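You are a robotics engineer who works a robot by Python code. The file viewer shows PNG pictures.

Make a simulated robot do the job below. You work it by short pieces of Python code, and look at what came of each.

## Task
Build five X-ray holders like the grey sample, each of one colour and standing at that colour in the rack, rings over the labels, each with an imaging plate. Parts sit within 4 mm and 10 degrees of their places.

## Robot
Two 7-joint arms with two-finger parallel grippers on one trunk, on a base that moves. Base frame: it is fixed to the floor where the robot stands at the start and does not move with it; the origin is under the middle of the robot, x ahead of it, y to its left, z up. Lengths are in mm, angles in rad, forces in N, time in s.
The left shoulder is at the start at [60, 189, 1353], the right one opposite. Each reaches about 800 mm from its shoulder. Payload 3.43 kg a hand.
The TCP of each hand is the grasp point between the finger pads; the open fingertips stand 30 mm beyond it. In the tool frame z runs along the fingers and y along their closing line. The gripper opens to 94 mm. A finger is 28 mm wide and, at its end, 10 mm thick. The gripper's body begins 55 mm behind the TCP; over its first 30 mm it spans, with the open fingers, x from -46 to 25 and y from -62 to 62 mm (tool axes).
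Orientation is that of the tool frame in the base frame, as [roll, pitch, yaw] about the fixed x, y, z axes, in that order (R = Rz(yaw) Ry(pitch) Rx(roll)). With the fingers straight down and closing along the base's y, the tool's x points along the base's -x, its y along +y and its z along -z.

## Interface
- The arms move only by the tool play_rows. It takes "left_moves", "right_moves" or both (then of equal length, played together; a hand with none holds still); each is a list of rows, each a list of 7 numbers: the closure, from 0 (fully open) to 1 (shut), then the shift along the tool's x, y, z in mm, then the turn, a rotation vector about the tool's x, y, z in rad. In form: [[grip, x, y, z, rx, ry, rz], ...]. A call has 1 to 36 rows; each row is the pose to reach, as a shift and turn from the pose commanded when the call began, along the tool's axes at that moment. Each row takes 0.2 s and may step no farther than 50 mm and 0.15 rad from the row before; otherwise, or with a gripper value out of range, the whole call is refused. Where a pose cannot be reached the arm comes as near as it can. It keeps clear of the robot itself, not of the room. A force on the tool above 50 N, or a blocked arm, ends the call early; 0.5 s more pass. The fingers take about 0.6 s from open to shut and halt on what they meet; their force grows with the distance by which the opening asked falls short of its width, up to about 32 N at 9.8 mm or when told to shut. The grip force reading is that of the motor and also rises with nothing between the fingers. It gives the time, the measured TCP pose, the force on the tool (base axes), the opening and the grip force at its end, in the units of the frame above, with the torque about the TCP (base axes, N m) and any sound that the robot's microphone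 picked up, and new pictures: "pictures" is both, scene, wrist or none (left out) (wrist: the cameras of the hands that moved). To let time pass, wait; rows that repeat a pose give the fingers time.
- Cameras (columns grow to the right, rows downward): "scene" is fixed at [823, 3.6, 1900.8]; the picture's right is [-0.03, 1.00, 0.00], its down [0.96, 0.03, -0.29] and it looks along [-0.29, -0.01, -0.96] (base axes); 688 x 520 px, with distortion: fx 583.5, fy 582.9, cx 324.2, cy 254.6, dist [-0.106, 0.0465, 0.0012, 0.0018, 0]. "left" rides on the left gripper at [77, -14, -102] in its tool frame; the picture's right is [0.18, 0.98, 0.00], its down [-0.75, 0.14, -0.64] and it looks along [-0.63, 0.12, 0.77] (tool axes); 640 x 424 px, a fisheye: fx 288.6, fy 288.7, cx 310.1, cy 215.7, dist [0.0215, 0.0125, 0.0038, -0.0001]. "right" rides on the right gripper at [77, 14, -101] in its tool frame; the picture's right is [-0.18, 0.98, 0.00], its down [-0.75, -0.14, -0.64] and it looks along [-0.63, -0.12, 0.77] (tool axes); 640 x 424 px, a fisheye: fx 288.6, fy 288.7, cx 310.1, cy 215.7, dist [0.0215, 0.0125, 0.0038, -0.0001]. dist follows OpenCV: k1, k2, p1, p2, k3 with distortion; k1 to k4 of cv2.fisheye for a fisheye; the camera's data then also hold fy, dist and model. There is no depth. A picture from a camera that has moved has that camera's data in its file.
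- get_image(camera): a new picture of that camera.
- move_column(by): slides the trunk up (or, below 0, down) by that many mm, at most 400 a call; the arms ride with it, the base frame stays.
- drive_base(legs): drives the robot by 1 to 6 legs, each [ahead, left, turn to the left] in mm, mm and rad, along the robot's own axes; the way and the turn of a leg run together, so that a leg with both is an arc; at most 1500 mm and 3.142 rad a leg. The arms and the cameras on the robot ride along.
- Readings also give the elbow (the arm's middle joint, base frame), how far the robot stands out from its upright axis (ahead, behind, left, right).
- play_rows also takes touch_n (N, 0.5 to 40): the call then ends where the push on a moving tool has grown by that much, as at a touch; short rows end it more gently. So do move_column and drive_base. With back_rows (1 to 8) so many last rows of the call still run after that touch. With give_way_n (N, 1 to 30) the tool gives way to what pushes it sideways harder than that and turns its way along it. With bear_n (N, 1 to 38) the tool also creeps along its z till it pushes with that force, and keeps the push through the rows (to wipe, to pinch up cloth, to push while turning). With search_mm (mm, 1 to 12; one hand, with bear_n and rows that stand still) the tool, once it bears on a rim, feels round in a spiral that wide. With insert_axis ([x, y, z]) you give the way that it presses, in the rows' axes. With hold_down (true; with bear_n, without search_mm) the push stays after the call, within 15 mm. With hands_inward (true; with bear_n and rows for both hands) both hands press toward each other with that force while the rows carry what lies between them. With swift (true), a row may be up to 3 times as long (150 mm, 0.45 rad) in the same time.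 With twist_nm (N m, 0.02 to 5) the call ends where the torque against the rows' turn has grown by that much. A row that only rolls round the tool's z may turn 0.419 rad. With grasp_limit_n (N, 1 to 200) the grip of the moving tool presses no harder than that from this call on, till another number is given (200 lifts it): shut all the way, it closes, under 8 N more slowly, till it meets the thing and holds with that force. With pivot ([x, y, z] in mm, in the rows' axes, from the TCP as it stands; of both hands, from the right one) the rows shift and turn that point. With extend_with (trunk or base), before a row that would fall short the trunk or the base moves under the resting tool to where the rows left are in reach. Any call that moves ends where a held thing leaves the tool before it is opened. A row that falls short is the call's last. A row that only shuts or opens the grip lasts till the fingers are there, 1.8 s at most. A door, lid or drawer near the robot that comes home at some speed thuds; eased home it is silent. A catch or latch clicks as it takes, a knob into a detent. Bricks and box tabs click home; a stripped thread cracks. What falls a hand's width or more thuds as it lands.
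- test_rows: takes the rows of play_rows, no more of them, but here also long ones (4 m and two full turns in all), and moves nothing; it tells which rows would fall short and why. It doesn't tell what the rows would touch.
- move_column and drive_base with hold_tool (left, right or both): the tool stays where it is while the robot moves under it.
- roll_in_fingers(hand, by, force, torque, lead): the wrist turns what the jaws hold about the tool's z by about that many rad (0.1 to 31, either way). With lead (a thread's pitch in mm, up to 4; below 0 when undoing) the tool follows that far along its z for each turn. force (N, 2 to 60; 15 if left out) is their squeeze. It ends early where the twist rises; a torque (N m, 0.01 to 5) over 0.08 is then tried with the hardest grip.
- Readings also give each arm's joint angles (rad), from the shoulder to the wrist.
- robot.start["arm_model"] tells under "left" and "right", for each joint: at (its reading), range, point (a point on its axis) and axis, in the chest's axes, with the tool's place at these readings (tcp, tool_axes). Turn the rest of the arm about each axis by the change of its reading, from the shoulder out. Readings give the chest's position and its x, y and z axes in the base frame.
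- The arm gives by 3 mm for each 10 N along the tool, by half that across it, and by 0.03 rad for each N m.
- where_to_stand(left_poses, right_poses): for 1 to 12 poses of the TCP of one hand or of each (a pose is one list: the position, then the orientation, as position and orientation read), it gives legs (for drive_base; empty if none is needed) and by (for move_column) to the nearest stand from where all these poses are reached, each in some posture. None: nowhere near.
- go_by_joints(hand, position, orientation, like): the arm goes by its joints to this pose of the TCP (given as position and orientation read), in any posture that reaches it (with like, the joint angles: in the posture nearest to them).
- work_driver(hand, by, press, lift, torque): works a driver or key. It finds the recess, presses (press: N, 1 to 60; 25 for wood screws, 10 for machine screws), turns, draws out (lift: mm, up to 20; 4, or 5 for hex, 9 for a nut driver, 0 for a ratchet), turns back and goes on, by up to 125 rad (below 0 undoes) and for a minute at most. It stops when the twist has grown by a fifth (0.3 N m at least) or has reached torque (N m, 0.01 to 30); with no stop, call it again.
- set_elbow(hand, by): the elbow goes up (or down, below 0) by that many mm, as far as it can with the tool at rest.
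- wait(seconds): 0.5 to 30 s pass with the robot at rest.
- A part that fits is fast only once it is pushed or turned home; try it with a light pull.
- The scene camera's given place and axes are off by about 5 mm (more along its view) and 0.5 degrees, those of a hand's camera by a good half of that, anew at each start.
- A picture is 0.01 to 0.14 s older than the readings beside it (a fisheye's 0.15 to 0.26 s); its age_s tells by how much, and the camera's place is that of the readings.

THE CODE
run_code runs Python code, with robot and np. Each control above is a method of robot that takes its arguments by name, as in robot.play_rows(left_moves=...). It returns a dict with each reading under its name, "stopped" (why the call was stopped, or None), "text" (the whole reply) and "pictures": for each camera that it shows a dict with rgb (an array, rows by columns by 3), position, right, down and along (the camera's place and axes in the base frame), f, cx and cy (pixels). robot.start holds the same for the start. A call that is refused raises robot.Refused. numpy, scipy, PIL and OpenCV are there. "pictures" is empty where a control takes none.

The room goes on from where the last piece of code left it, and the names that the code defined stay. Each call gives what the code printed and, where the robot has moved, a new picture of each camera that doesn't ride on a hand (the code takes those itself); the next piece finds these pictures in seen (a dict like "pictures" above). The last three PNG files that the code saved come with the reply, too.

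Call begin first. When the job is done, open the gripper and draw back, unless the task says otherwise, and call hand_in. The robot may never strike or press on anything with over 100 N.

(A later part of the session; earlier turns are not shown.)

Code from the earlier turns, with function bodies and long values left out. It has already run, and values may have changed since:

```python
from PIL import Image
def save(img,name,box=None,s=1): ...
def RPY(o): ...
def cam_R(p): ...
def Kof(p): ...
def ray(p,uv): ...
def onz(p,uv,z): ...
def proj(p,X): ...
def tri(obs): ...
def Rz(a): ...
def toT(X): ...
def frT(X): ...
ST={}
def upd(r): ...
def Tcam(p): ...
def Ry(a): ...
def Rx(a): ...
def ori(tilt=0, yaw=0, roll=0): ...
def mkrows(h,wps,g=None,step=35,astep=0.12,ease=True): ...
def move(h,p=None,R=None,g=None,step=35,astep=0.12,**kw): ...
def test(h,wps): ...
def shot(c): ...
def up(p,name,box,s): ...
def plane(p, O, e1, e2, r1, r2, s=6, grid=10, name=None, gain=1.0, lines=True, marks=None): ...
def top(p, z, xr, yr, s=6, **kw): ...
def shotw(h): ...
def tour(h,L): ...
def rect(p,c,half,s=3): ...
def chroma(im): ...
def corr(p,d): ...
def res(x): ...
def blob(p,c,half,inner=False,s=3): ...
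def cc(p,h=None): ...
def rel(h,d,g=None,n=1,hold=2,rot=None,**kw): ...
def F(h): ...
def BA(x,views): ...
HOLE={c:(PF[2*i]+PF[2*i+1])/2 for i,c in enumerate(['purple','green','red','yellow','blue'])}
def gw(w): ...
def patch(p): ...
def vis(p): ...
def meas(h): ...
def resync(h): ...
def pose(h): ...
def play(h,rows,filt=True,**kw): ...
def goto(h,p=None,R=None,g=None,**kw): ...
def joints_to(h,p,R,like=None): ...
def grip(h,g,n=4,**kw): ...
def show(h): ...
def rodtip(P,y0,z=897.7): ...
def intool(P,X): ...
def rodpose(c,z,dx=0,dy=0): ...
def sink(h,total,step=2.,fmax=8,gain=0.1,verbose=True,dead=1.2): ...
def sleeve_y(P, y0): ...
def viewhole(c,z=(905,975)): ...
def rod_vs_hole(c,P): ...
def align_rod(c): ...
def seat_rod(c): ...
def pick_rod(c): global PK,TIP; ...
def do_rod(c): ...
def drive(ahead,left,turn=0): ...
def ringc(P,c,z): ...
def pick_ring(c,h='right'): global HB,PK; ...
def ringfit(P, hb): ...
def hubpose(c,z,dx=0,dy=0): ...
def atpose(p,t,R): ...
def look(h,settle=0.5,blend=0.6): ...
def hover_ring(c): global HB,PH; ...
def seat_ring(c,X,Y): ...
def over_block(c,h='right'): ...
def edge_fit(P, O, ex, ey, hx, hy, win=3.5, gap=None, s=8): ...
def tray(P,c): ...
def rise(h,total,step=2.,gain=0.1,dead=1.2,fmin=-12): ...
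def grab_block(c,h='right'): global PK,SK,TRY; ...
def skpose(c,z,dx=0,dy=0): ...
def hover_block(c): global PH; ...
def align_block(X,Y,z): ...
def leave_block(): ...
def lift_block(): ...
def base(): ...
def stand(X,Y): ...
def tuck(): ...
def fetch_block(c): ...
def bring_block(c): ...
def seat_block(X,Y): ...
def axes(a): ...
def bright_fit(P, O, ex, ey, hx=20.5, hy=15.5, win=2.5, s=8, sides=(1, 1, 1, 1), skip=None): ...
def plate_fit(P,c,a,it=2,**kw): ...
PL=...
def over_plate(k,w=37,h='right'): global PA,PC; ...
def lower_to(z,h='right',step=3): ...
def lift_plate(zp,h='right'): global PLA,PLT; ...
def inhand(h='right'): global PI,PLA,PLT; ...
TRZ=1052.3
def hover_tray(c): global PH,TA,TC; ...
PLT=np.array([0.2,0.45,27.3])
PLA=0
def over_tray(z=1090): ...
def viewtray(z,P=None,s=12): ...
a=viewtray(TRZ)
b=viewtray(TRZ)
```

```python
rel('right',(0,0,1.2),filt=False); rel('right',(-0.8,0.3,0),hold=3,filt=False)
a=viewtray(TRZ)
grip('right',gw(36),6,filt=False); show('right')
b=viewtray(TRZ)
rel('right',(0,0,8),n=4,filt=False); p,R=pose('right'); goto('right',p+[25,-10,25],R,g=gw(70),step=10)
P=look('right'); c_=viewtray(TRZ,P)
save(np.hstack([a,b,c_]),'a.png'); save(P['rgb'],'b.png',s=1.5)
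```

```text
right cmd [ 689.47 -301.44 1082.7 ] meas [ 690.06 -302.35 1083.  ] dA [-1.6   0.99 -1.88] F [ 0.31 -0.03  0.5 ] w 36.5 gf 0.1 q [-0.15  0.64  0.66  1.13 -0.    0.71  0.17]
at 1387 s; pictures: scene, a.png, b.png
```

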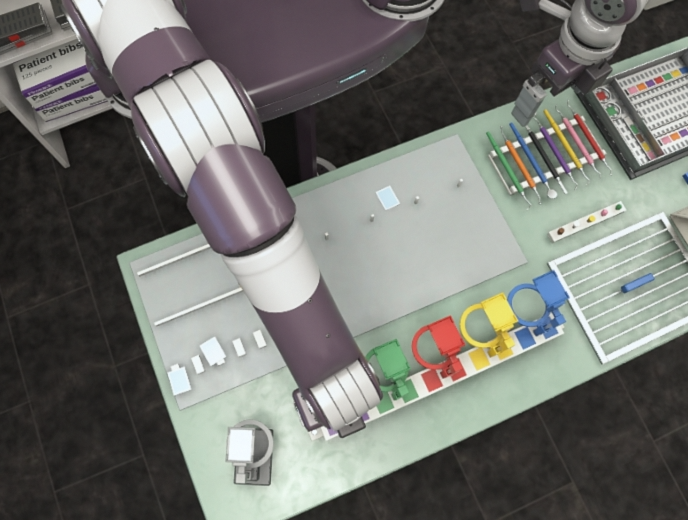

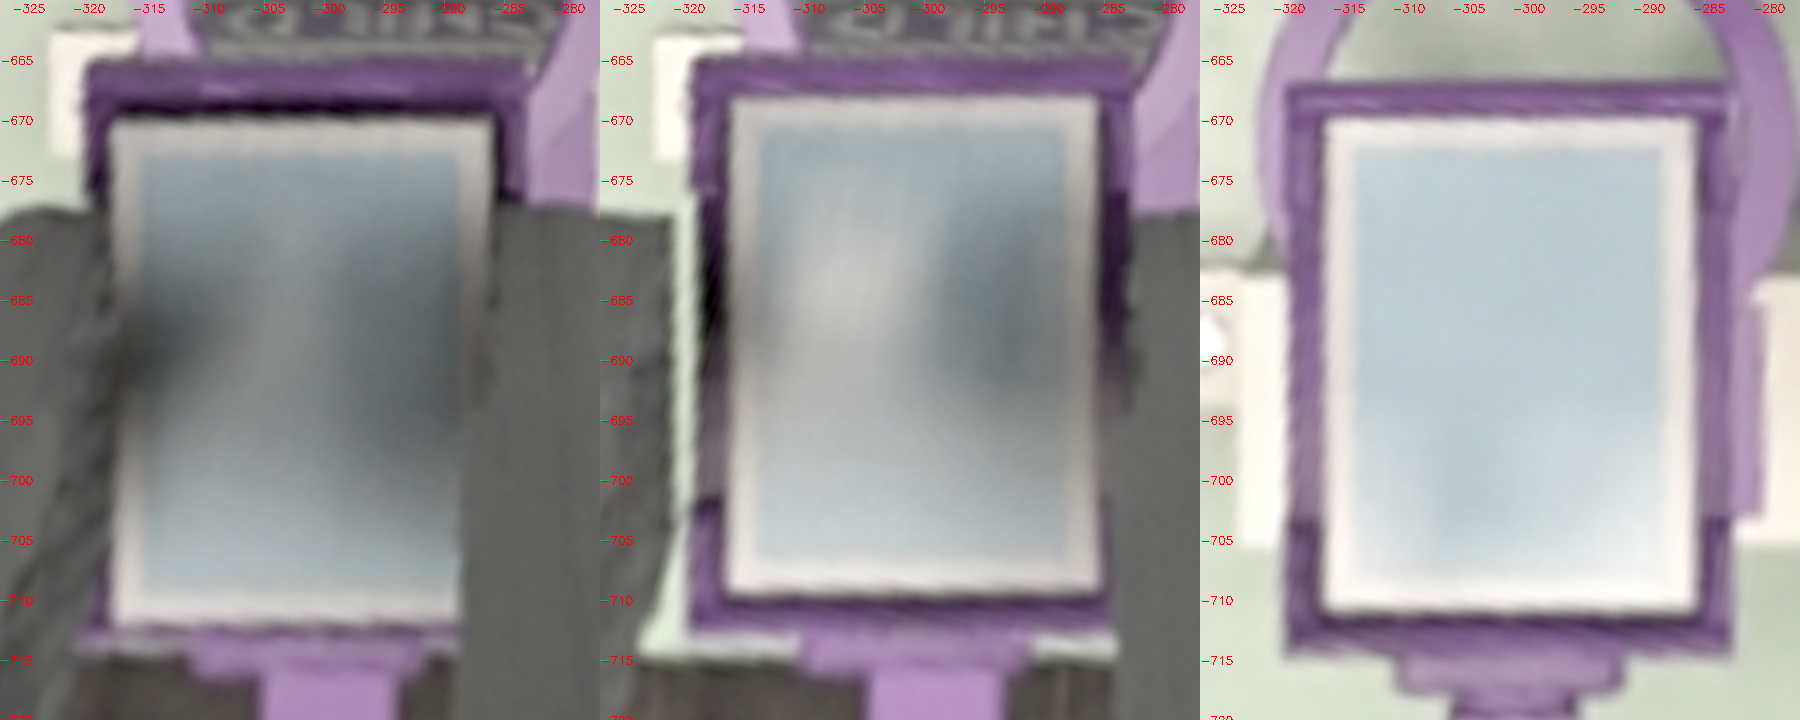

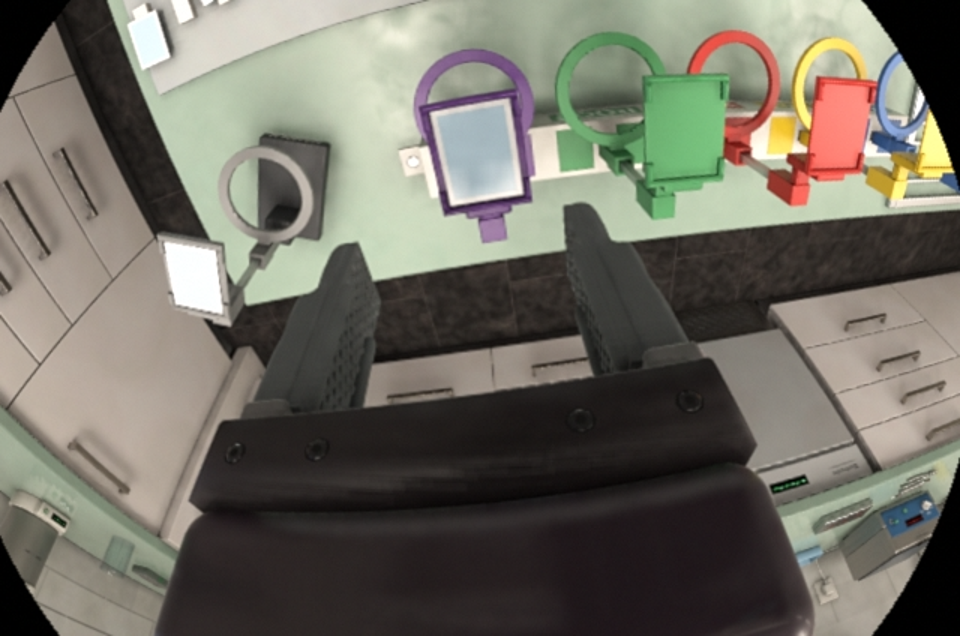

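```python
def pick_plate(k,dz=-1.0):
    global PLT
    p,R=pose('right'); move('right',(min(p[0],610),p[1],1130),ori(0))
    if not over_plate(k): return False
    zt=PL[k][0][2]+28.3
    lower_to(zt+2.7); sink('right',2.7-dz,0.6,fmax=2.0,verbose=False); show('right')
    if F('right')[2]>2.5: rel('right',(0,0,0.3),filt=False)
    Pa=look('right'); grip('right',1,8,grasp_limit_n=6,filt=False); show('right'); Pb=look('right')
    save(np.hstack([Pa['rgb'][70:260,200:420],Pb['rgb'][70:260,200:420]]),'c.png',s=3)
    if not 29<ST['right_gripper_width']<32: return False
    PLT=np.array([0.2,0.45,max(pose('right')[0][2],meas('right')[0][2]-0.5)-PL[k][0][2]]); print(PLT)
    rel('right',(0,0,6),n=4,filt=False); p,R=pose('right'); move('right',p+[0,0,40],R,step=10)
    p,R=pose('right'); move('right',(min(max(p[0],500),590),p[1],1125),ori(0),step=25,astep=.08); show('right')
    return 29<ST['right_gripper_width']<32
def prep(c):
    global TC
    if not hover_tray(c): return False
    TC=TC+[-0.5,0.3,0]
    over_tray(1088); sink('right',4.2,0.7,fmax=1.8,verbose=False); show('right')
    P=look('right'); zp=(P['tcp']+P['R']@PLT)[2]
    save(np.hstack([viewtray(TRZ,P),viewtray(zp,P)]),'a.png'); print('plate z',zp,'centre',P['tcp']+P['R']@PLT)
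    return True
def drop(dx=0,dy=0,dz=-0.8):
    rel('right',(dx,dy,dz),hold=3,filt=False); show('right')
    a=viewtray(TRZ); grip('right',gw(36),6,filt=False); b=viewtray(TRZ)
    rel('right',(0,0,8),n=4,filt=False); p,R=pose('right'); goto('right',p+[25,-10,25],R,g=gw(70),step=10)
    save(np.hstack([a,b,viewtray(TRZ)]),'d.png')
if pick_plate(3): prep('green')
```

```text
plate [ 573.54 -536.62  894.  ] -3.0894045958538934 [ 40.23  30.54   0.08 180.  ] shift [ 0.12 -1.46  0.  ] dyaw 0.08012870000091965
plate [ 573.32 -537.19  894.  ] -3.0017038890084233 [ 40.34  30.56   0.11 180.  ] shift [-0.31 -0.4   0.  ] dyaw 0.1655887690816189
plate [ 573.13 -537.44  894.  ] -2.930551077025491 [ 40.32  30.56   0.11 180.  ] shift [-0.31 -0.41  0.  ] dyaw 0.1373882844392762
right cmd [ 573.   -538.16  921.3 ] meas [ 574.21 -538.47  921.6 ] dA [ 0.59  1.67 -7.76] F [-0.72  0.11 -0.6 ] w 36.3 gf 0.1 q [ 0.46  0.83  0.93  1.1   0.01  0.27 -0.39]
right cmd [ 573.   -538.16  921.3 ] meas [ 572.26 -537.69  922.  ] dA [ 2.38 -2.43 -7.76] F [-0.45 -0.02 -0.2 ] w 30.4 gf 6.6 q [ 0.46  0.83  0.94  1.1   0.01  0.27 -0.39]
[ 0.2   0.45 27.5 ]
right cmd [ 573.05 -538.36 1124.94] meas [ 573.29 -539.04 1124.8 ] dA [-1.12 -2.8  -4.04] F [ 0.41 -0.3  -0.5 ] w 30.4 gf 7.0 q [ 0.46  0.24  0.83  1.48  0.    0.58 -0.44]
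tray [ 690.67 -213.32 1052.3 ] 0.1394504940367447 [-0.01  0.01  0.01 48.1  36.8   0.15]
right cmd [ 690.21 -213.18 1083.8 ] meas [ 690.15 -213.79 1083.4 ] dA [-0.41  1.    3.89] F [ 0.86  0.93 -0.3 ] w 30.4 gf 7.2 q [-0.33  0.73  0.59  1.04  0.    0.77  0.35]
plate z 1056.437632781541 centre [ 690.09 -212.94 1056.44]
at 1437 s; pictures: scene, c.png, b.png, a.png
```

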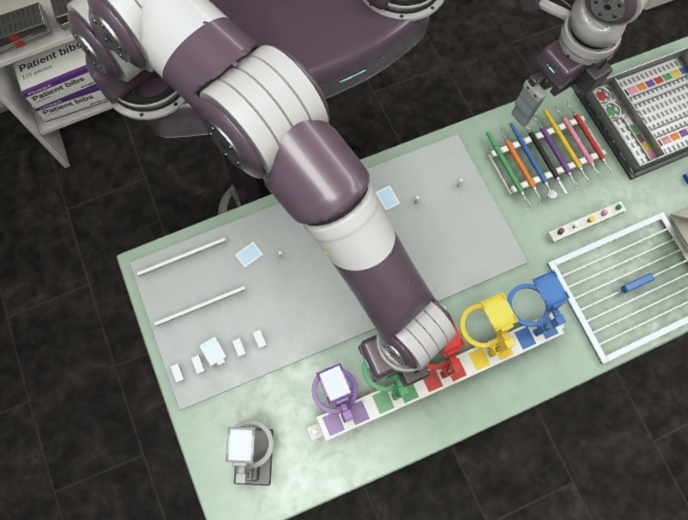

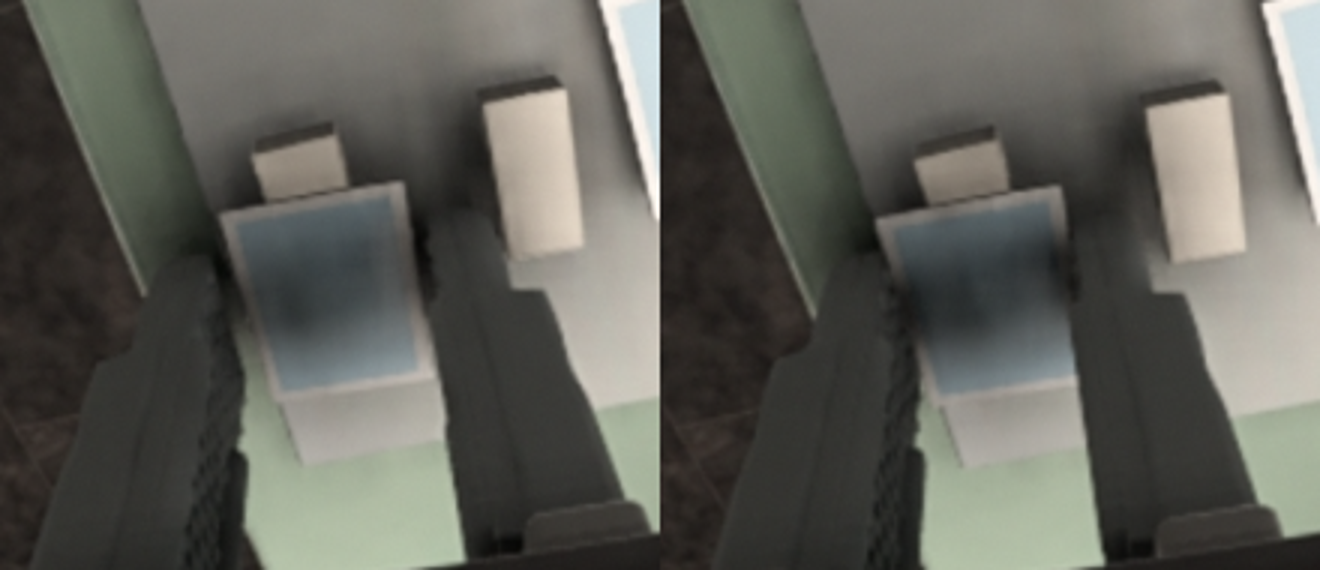

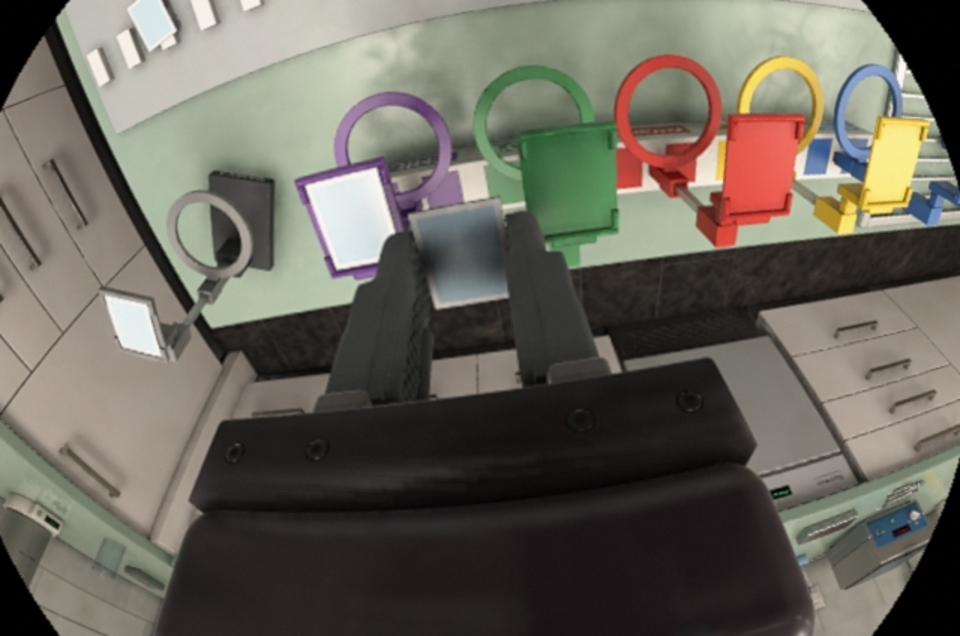

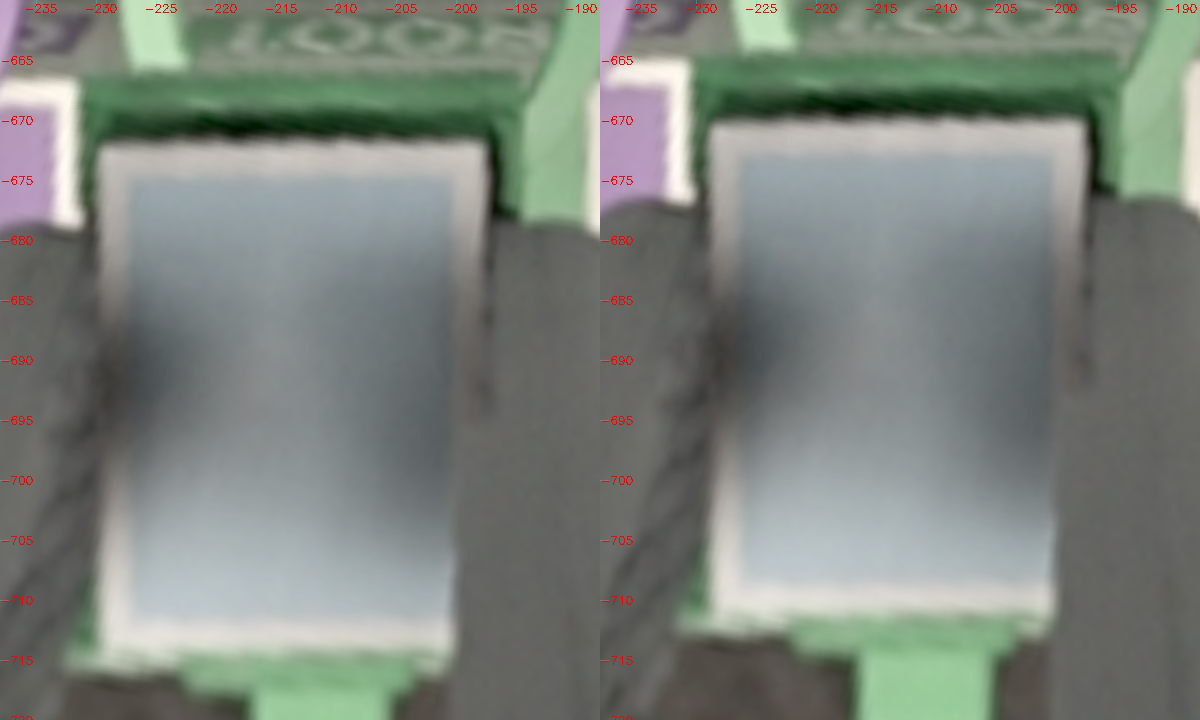

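```python
drop(-0.1,0.1,-0.8)
import shutil
if pick_plate(2):
    prep('red')
im=Image.open('d.png'); im.save('e.png')
```

```text
right cmd [ 690.11 -213.08 1083.  ] meas [ 689.32 -214.4  1083.3 ] dA [-0.41  1.    3.89] F [-0.69  0.42  0.3 ] w 30.4 gf 6.7 q [-0.33  0.74  0.59  1.04  0.    0.77  0.35]
plate [ 548.05 -466.52  894.  ] 8.802614524131874 [ 40.56  30.62   0.08 166.  ] shift [ 0.03 -1.57  0.  ] dyaw 0.2224011931303771
plate [ 548.12 -466.56  894.  ] 8.91365106395996 [ 40.59  30.63   0.09 168.  ] shift [-0.01 -0.19  0.  ] dyaw 0.19999699831620354
right cmd [ 548.13 -467.17  922.  ] meas [ 545.99 -467.86  922.  ] dA [2.1  3.36 0.25] F [-1.61 -0.15  3.6 ] w 36.5 gf 0.2 q [ 0.29  0.75  0.99  1.29  0.    0.12 -0.43]
right cmd [ 548.13 -467.17  922.3 ] meas [ 547.33 -467.82  922.3 ] dA [-5.83  1.12  0.26] F [0.5  1.09 1.3 ] w 30.5 gf 6.3 q [ 0.29  0.75  0.99  1.29 -0.04  0.11 -0.39]
[ 0.2   0.45 28.3 ]
right cmd [ 547.75 -467.35 1124.76] meas [ 547.06 -467.69 1124.2 ] dA [1.11 1.4  2.26] F [-0.54  0.03  0.  ] w 30.5 gf 6.4 q [ 0.29  0.13  0.83  1.72  0.    0.46 -0.28]
tray [ 690.18 -126.19 1052.3 ] 0.11667357271694336 [-0.05 -0.   -0.12 47.61 36.29  0.15]
right cmd [ 690.15 -125.91 1083.8 ] meas [ 690.16 -126.62 1084.4 ] dA [ 1.59 -1.    2.9 ] F [-0.65 -0.69 -0.2 ] w 30.5 gf 6.3 q [-0.49  0.92  0.42  0.92  0.    0.88  0.5 ]
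plate z 1055.6007216204284 centre [ 689.81 -125.35 1055.6 ]
at 1493 s; pictures: scene, b.png, a.png, e.png
```

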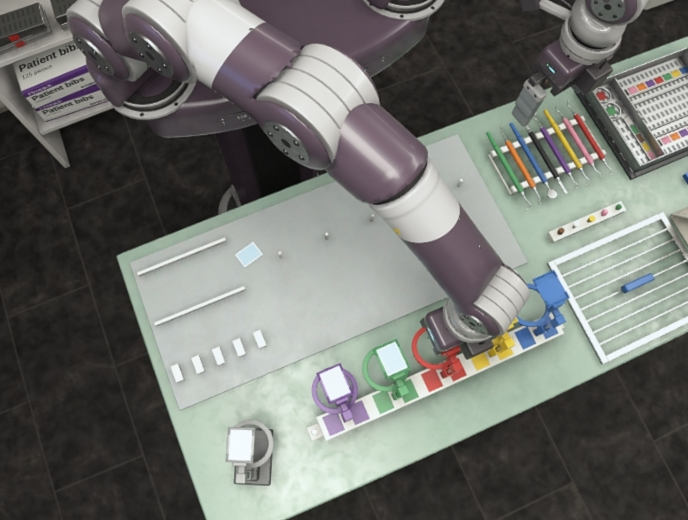

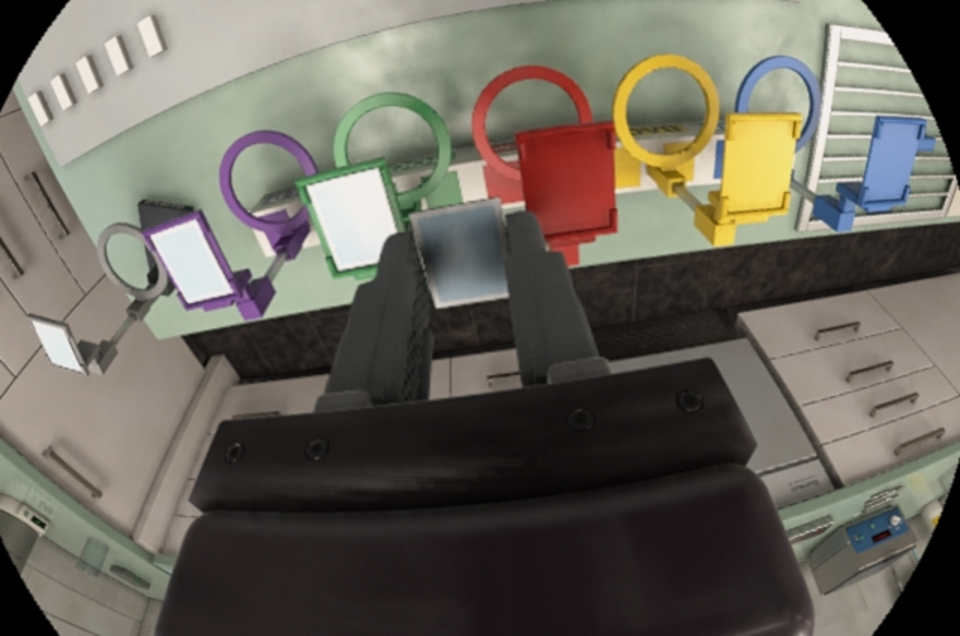

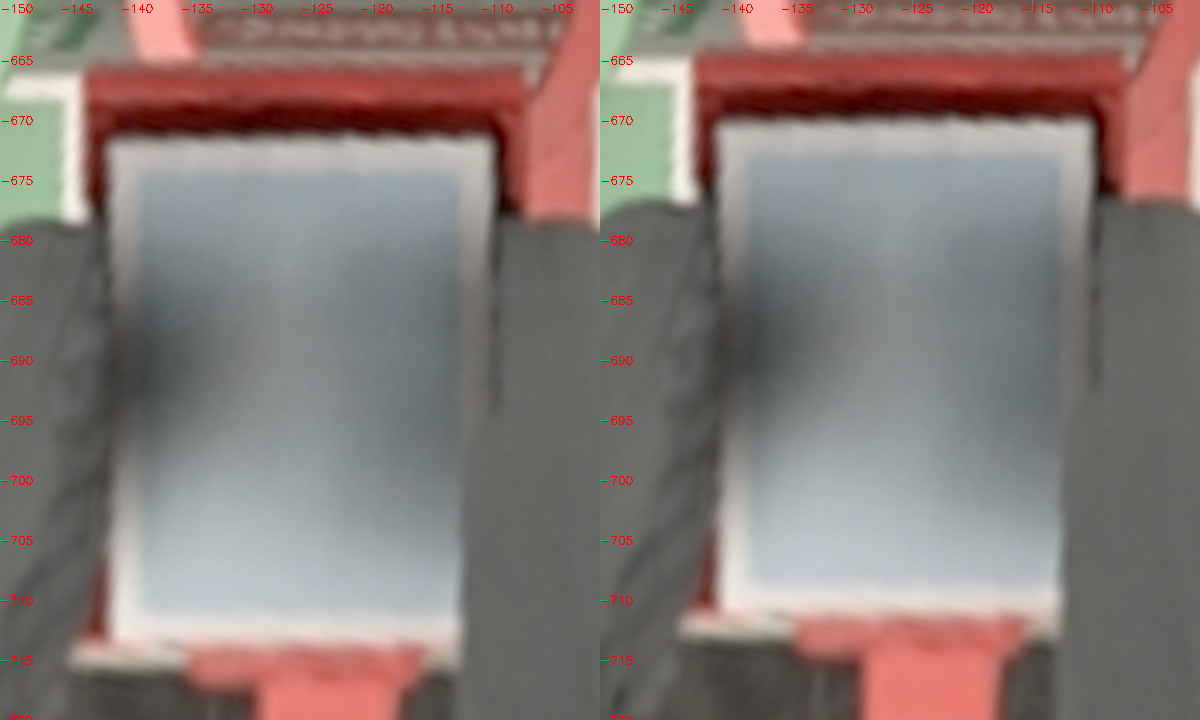

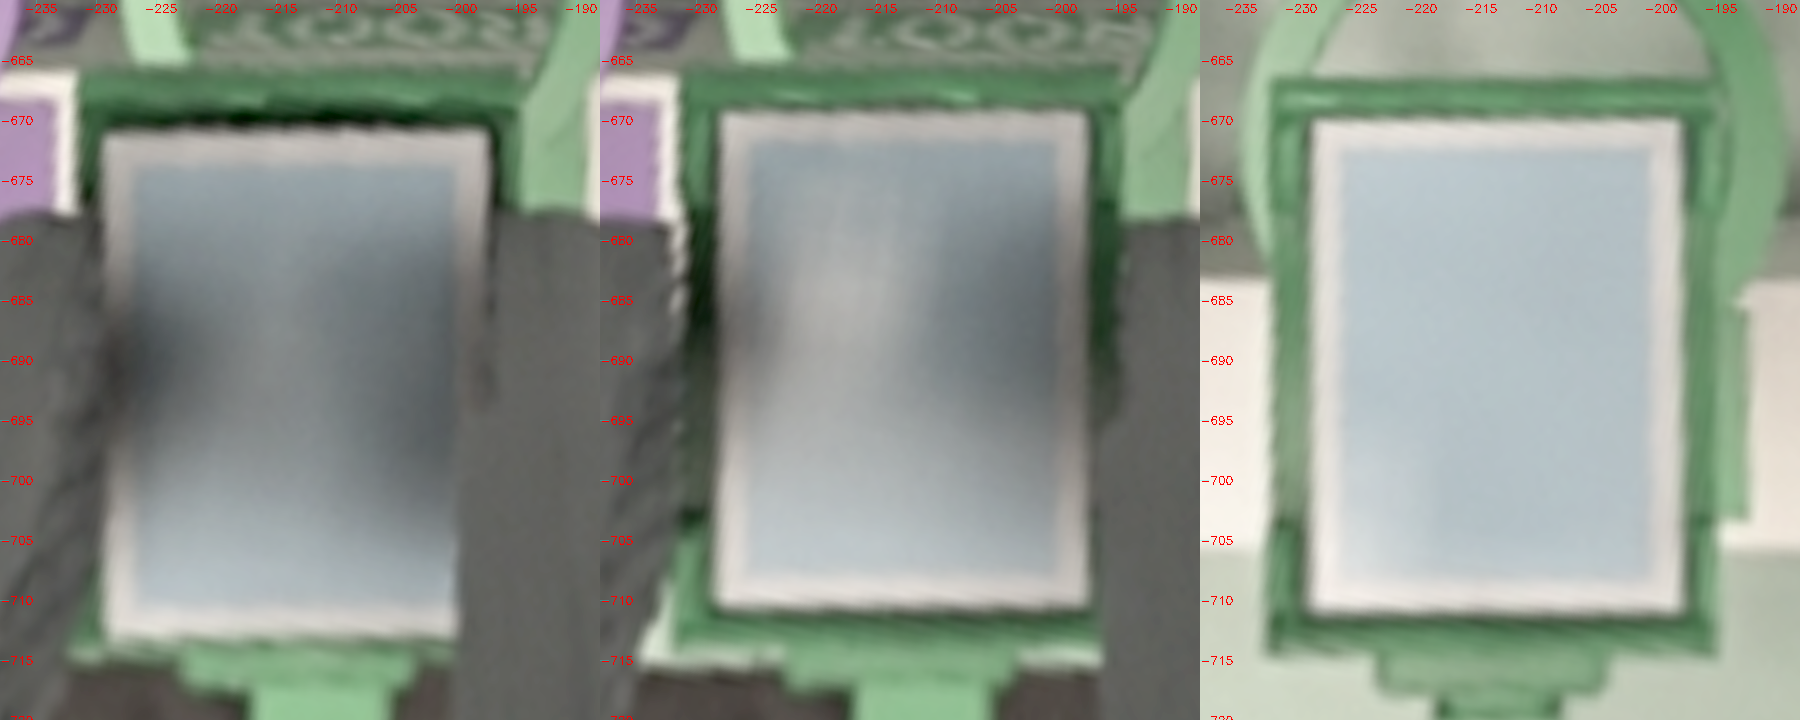

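```python
drop(-0.5,-0.2,-0.8)
p,R=pose('right'); move('right',(610,p[1],1130),ori(0)); tuck(); stand(115,-170)
def pick_flat(k):
    global PLT
    if not over_plate(k,w=37): return False
    lower_to(918); sink('right',7,0.5,fmax=1.8,verbose=False); show('right')
    if meas('right')[0][2]>916.5: return False
    Pa=look('right'); grip('right',1,8,grasp_limit_n=6,filt=False); show('right'); Pb=look('right')
    if not 29<ST['right_gripper_width']<32: 
        save(np.hstack([Pa['rgb'][70:260,200:420],Pb['rgb'][70:260,200:420]]),'c.png',s=3); return False
    PLT=np.array([0.2,0.45,28.3])
    rel('right',(0,0,6),n=6,filt=False); p,R=pose('right'); move('right',p+[0,0,25],R,step=8); Pc=look('right'); show('right')
    save(np.hstack([q['rgb'][70:260,200:420] for q in(Pa,Pb,Pc)]),'c.png',s=2.5)
    return 29<ST['right_gripper_width']<32
print(pick_flat(4))
```

```text
right cmd [ 689.65 -126.11 1083.  ] meas [ 689.48 -126.42 1082.7 ] dA [ 1.59 -1.    2.9 ] F [ 0.93 -0.86 -0.4 ] w 30.5 gf 6.9 q [-0.49  0.92  0.43  0.92  0.    0.87  0.5 ]
base [ 114.77 -170.69] 0.017642305594550545
plate [ 407.21 -347.1   886.5 ] -75.46315631100683 [ 40.29  30.51   0.06 180.  ] shift [-1.43 -1.61  0.  ] dyaw -0.33951638897232783
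plate [ 407.5  -347.09  886.5 ] -75.35683313703522 [ 40.23  30.43   0.08 180.  ] shift [ 0.11 -0.02  0.  ] dyaw 0.1996750443973525
right cmd [ 406.68 -347.61  913.5 ] meas [ 405.89 -347.6   913.7 ] dA [-1.72  1.45  1.27] F [0.36 0.06 2.1 ] w 37.1 gf 0.1 q [-0.03  0.4   1.6   1.14  0.34  0.    1.03]
right cmd [ 406.68 -347.61  913.5 ] meas [ 406.76 -348.33  914.5 ] dA [-1.72  1.45  1.27] F [-0.47  0.65  2.1 ] w 30.5 gf 6.7 q [-0.03  0.41  1.59  1.14  0.34  0.    1.03]
right cmd [ 406.7  -347.43  944.44] meas [ 406.34 -346.38  943.8 ] dA [-2.44  0.44 -0.62] F [-0.11  0.49  1.1 ] w 30.5 gf 6.9 q [-0.04  0.31  1.51  1.32  0.35 -0.    1.03]
True
at 1536 s; pictures: scene, d.png, c.png
```

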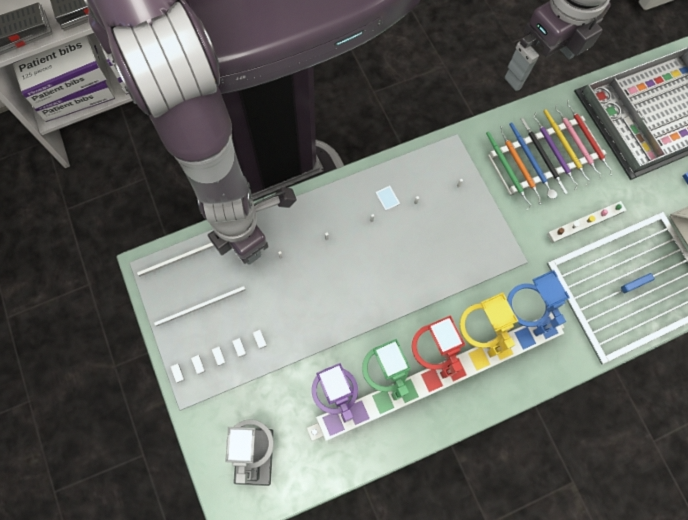

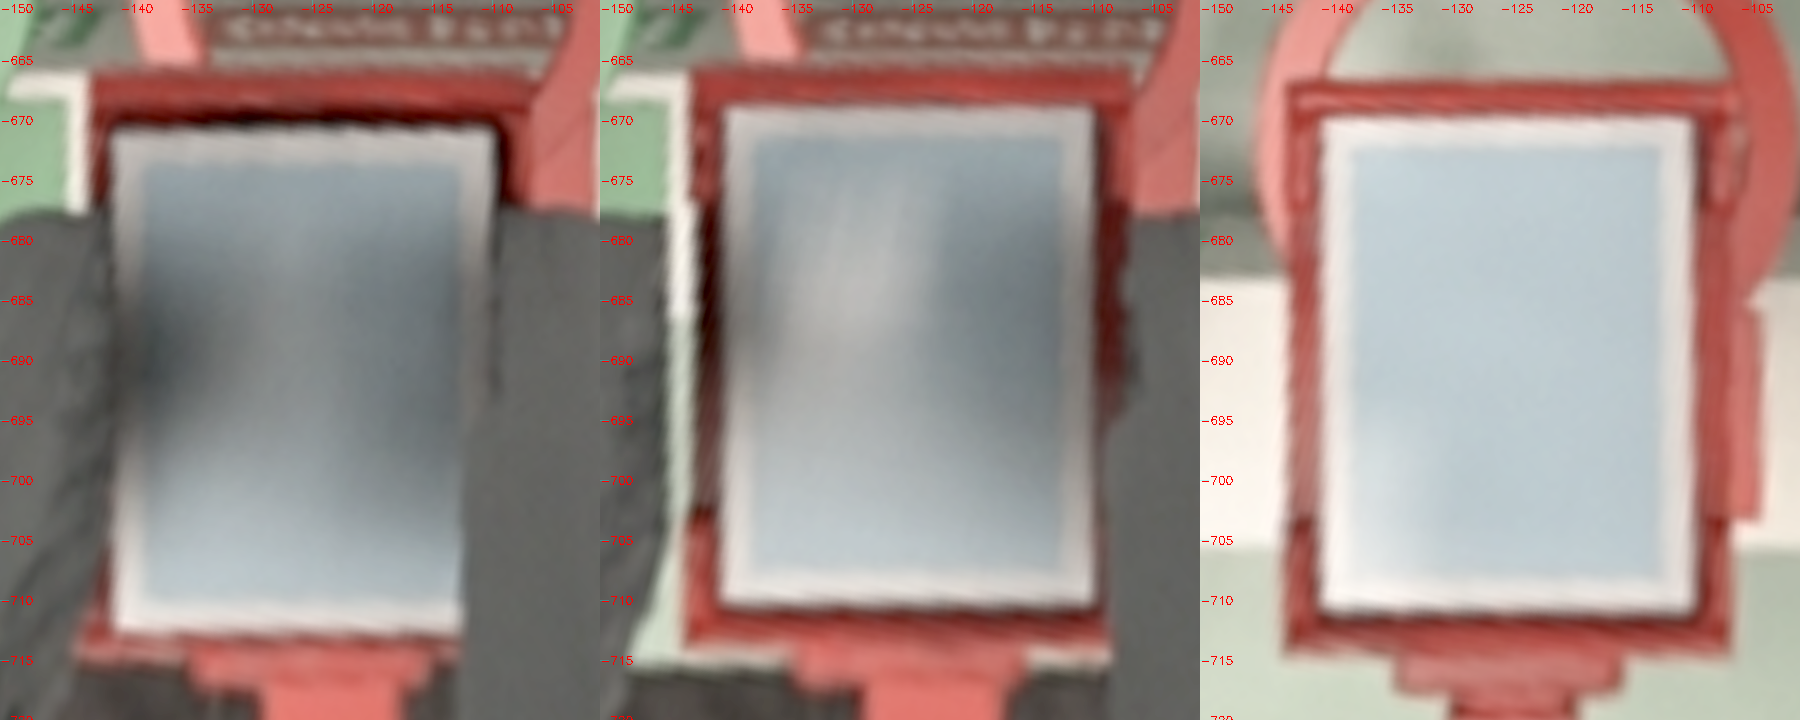

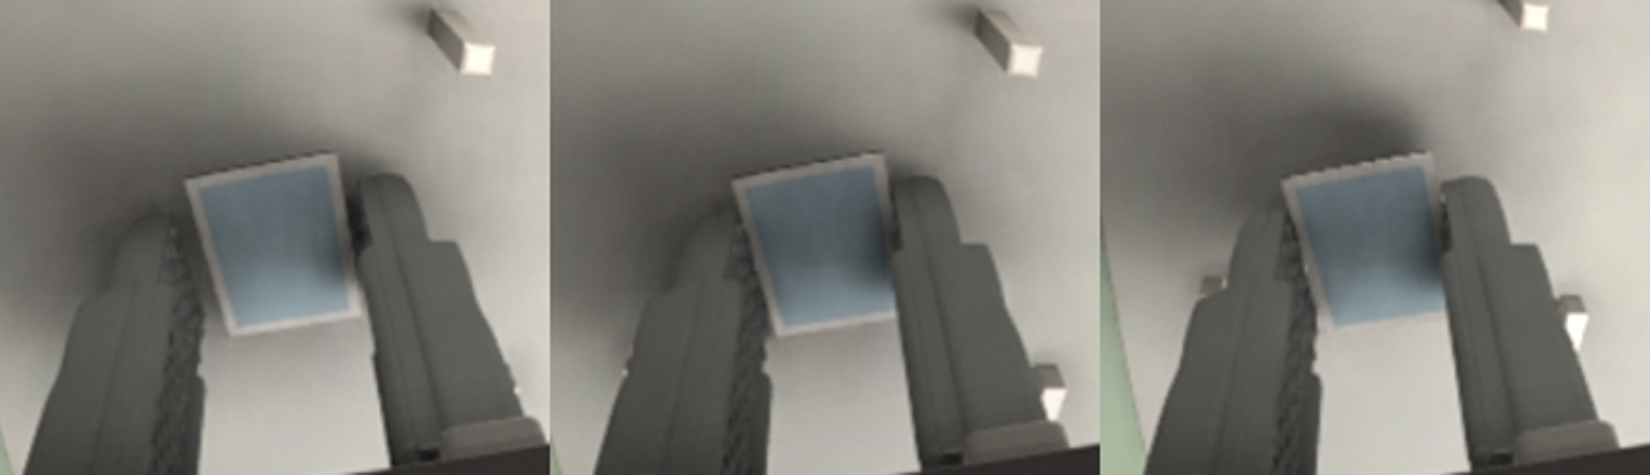

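```python
move('right',(420,-347,990),None,step=15)
move('right',(490,-340,1020),ori(0),step=20,astep=.07); show('right')
move('right',(490,-340,1125),ori(0),step=25)
stand(190,0); show('right')
if 29<ST['right_gripper_width']<32: prep('yellow')
```

```text
right cmd [ 490.25 -340.   1019.88] meas [ 490.82 -339.99 1019.6 ] dA [-2.52 -0.7  -0.54] F [-0.18  0.08 -0.4 ] w 30.5 gf 6.6 q [-0.05  0.47  0.86  1.65 -0.02  0.16  0.08]
base [191.32  -1.84] 0.014642305594550542
right cmd [ 562.11 -170.38 1125.7 ] meas [ 562.11 -170.38 1125.7 ] dA [0. 0. 0.] F [-1.53  0.26 -0.3 ] w 30.5 gf 6.5 q [-0.04  0.17  0.74  1.83  0.    0.4   0.07]
tray [ 690.    -38.38 1052.3 ] 0.4540345840876685 [-0.04  0.01  0.09 48.64 37.23  0.16]
right cmd [ 689.14  -38.75 1083.8 ] meas [ 690.29  -37.74 1084.3 ] dA [-1.59 -0.01 -0.6 ] F [-0.58 -0.07  0.  ] w 30.5 gf 6.5 q [-0.32  0.72  0.51  1.24 -0.    0.67  0.33]
plate z 1055.5547610135648 centre [ 689.55  -37.78 1055.55]
at 1563 s; pictures: scene, b.png, a.png
```

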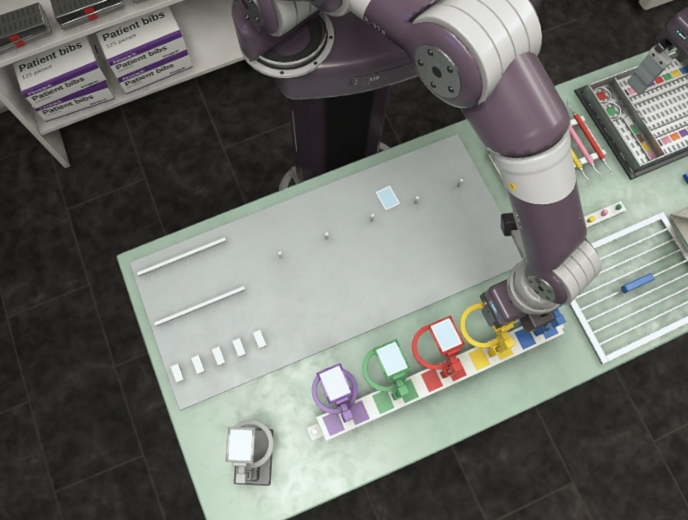

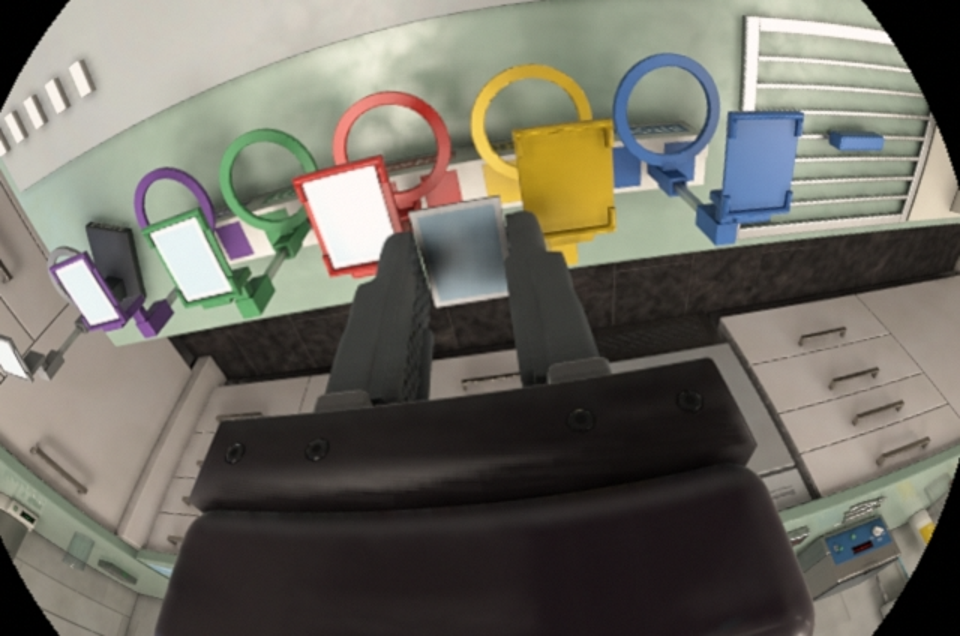

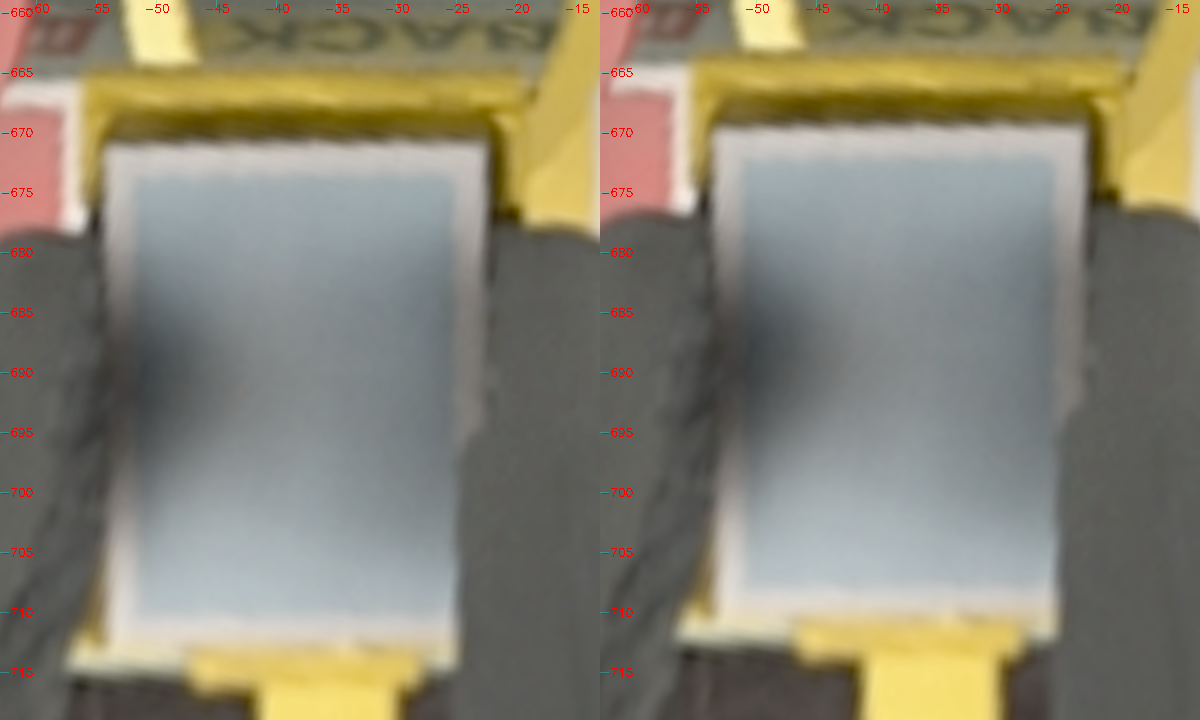

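```python
drop(-0.6,0,-0.8)
p,R=pose('right'); move('right',(610,p[1],1130),ori(0)); tuck(); stand(115,20)
if pick_flat(5):
    move('right',(420,-70,990),None,step=15)
    move('right',(490,-90,1125),ori(0),step=25)
    stand(195,55); show('right')
    if 29<ST['right_gripper_width']<32: prep('blue')
Image.open('d.png').save('e.png')
```

```text
right cmd [ 688.54  -38.75 1083.  ] meas [ 690.09  -39.63 1083.2 ] dA [-1.59 -0.01 -0.6 ] F [ 0.35 -0.93  0.  ] w 30.5 gf 6.6 q [-0.32  0.72  0.51  1.24 -0.    0.67  0.33]
base [114.26  18.62] 0.019642305594550546
plate [405.58 -68.75 886.5 ] 3.1496176477075783 [ 40.24  30.52   0.06 180.  ] shift [0.19 0.57 0.  ] dyaw 0.2323999026902861
plate [405.1  -68.61 886.5 ] 3.0309798200708893 [ 40.27  30.47   0.07 180.  ] shift [-0.38 -0.11  0.  ] dyaw -0.16330972225622054
right cmd [405.54 -69.21 912.5 ] meas [405.23 -69.28 913.7 ] dA [ 0.37 -2.23  2.47] F [-2.29  1.49  6.  ] w 37.3 gf 0.1 q [-0.39  0.71  1.08  1.49 -0.   -0.14  0.35]
STOPPED stopped in row 1 (right hand): the force on the tool passed its limit at 61 N (the readings are from after the
right cmd [406.28 -69.65 914.9 ] meas [406.28 -69.65 914.9 ] dA [0. 0. 0.] F [-0.97 -0.44 -0.8 ] w 35.2 gf 0.0 q [-0.39  0.71  1.08  1.49  0.   -0.14  0.35]
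at 1603 s; hardest force stop 61 N; pictures: scene, d.png, c.png, e.png
```

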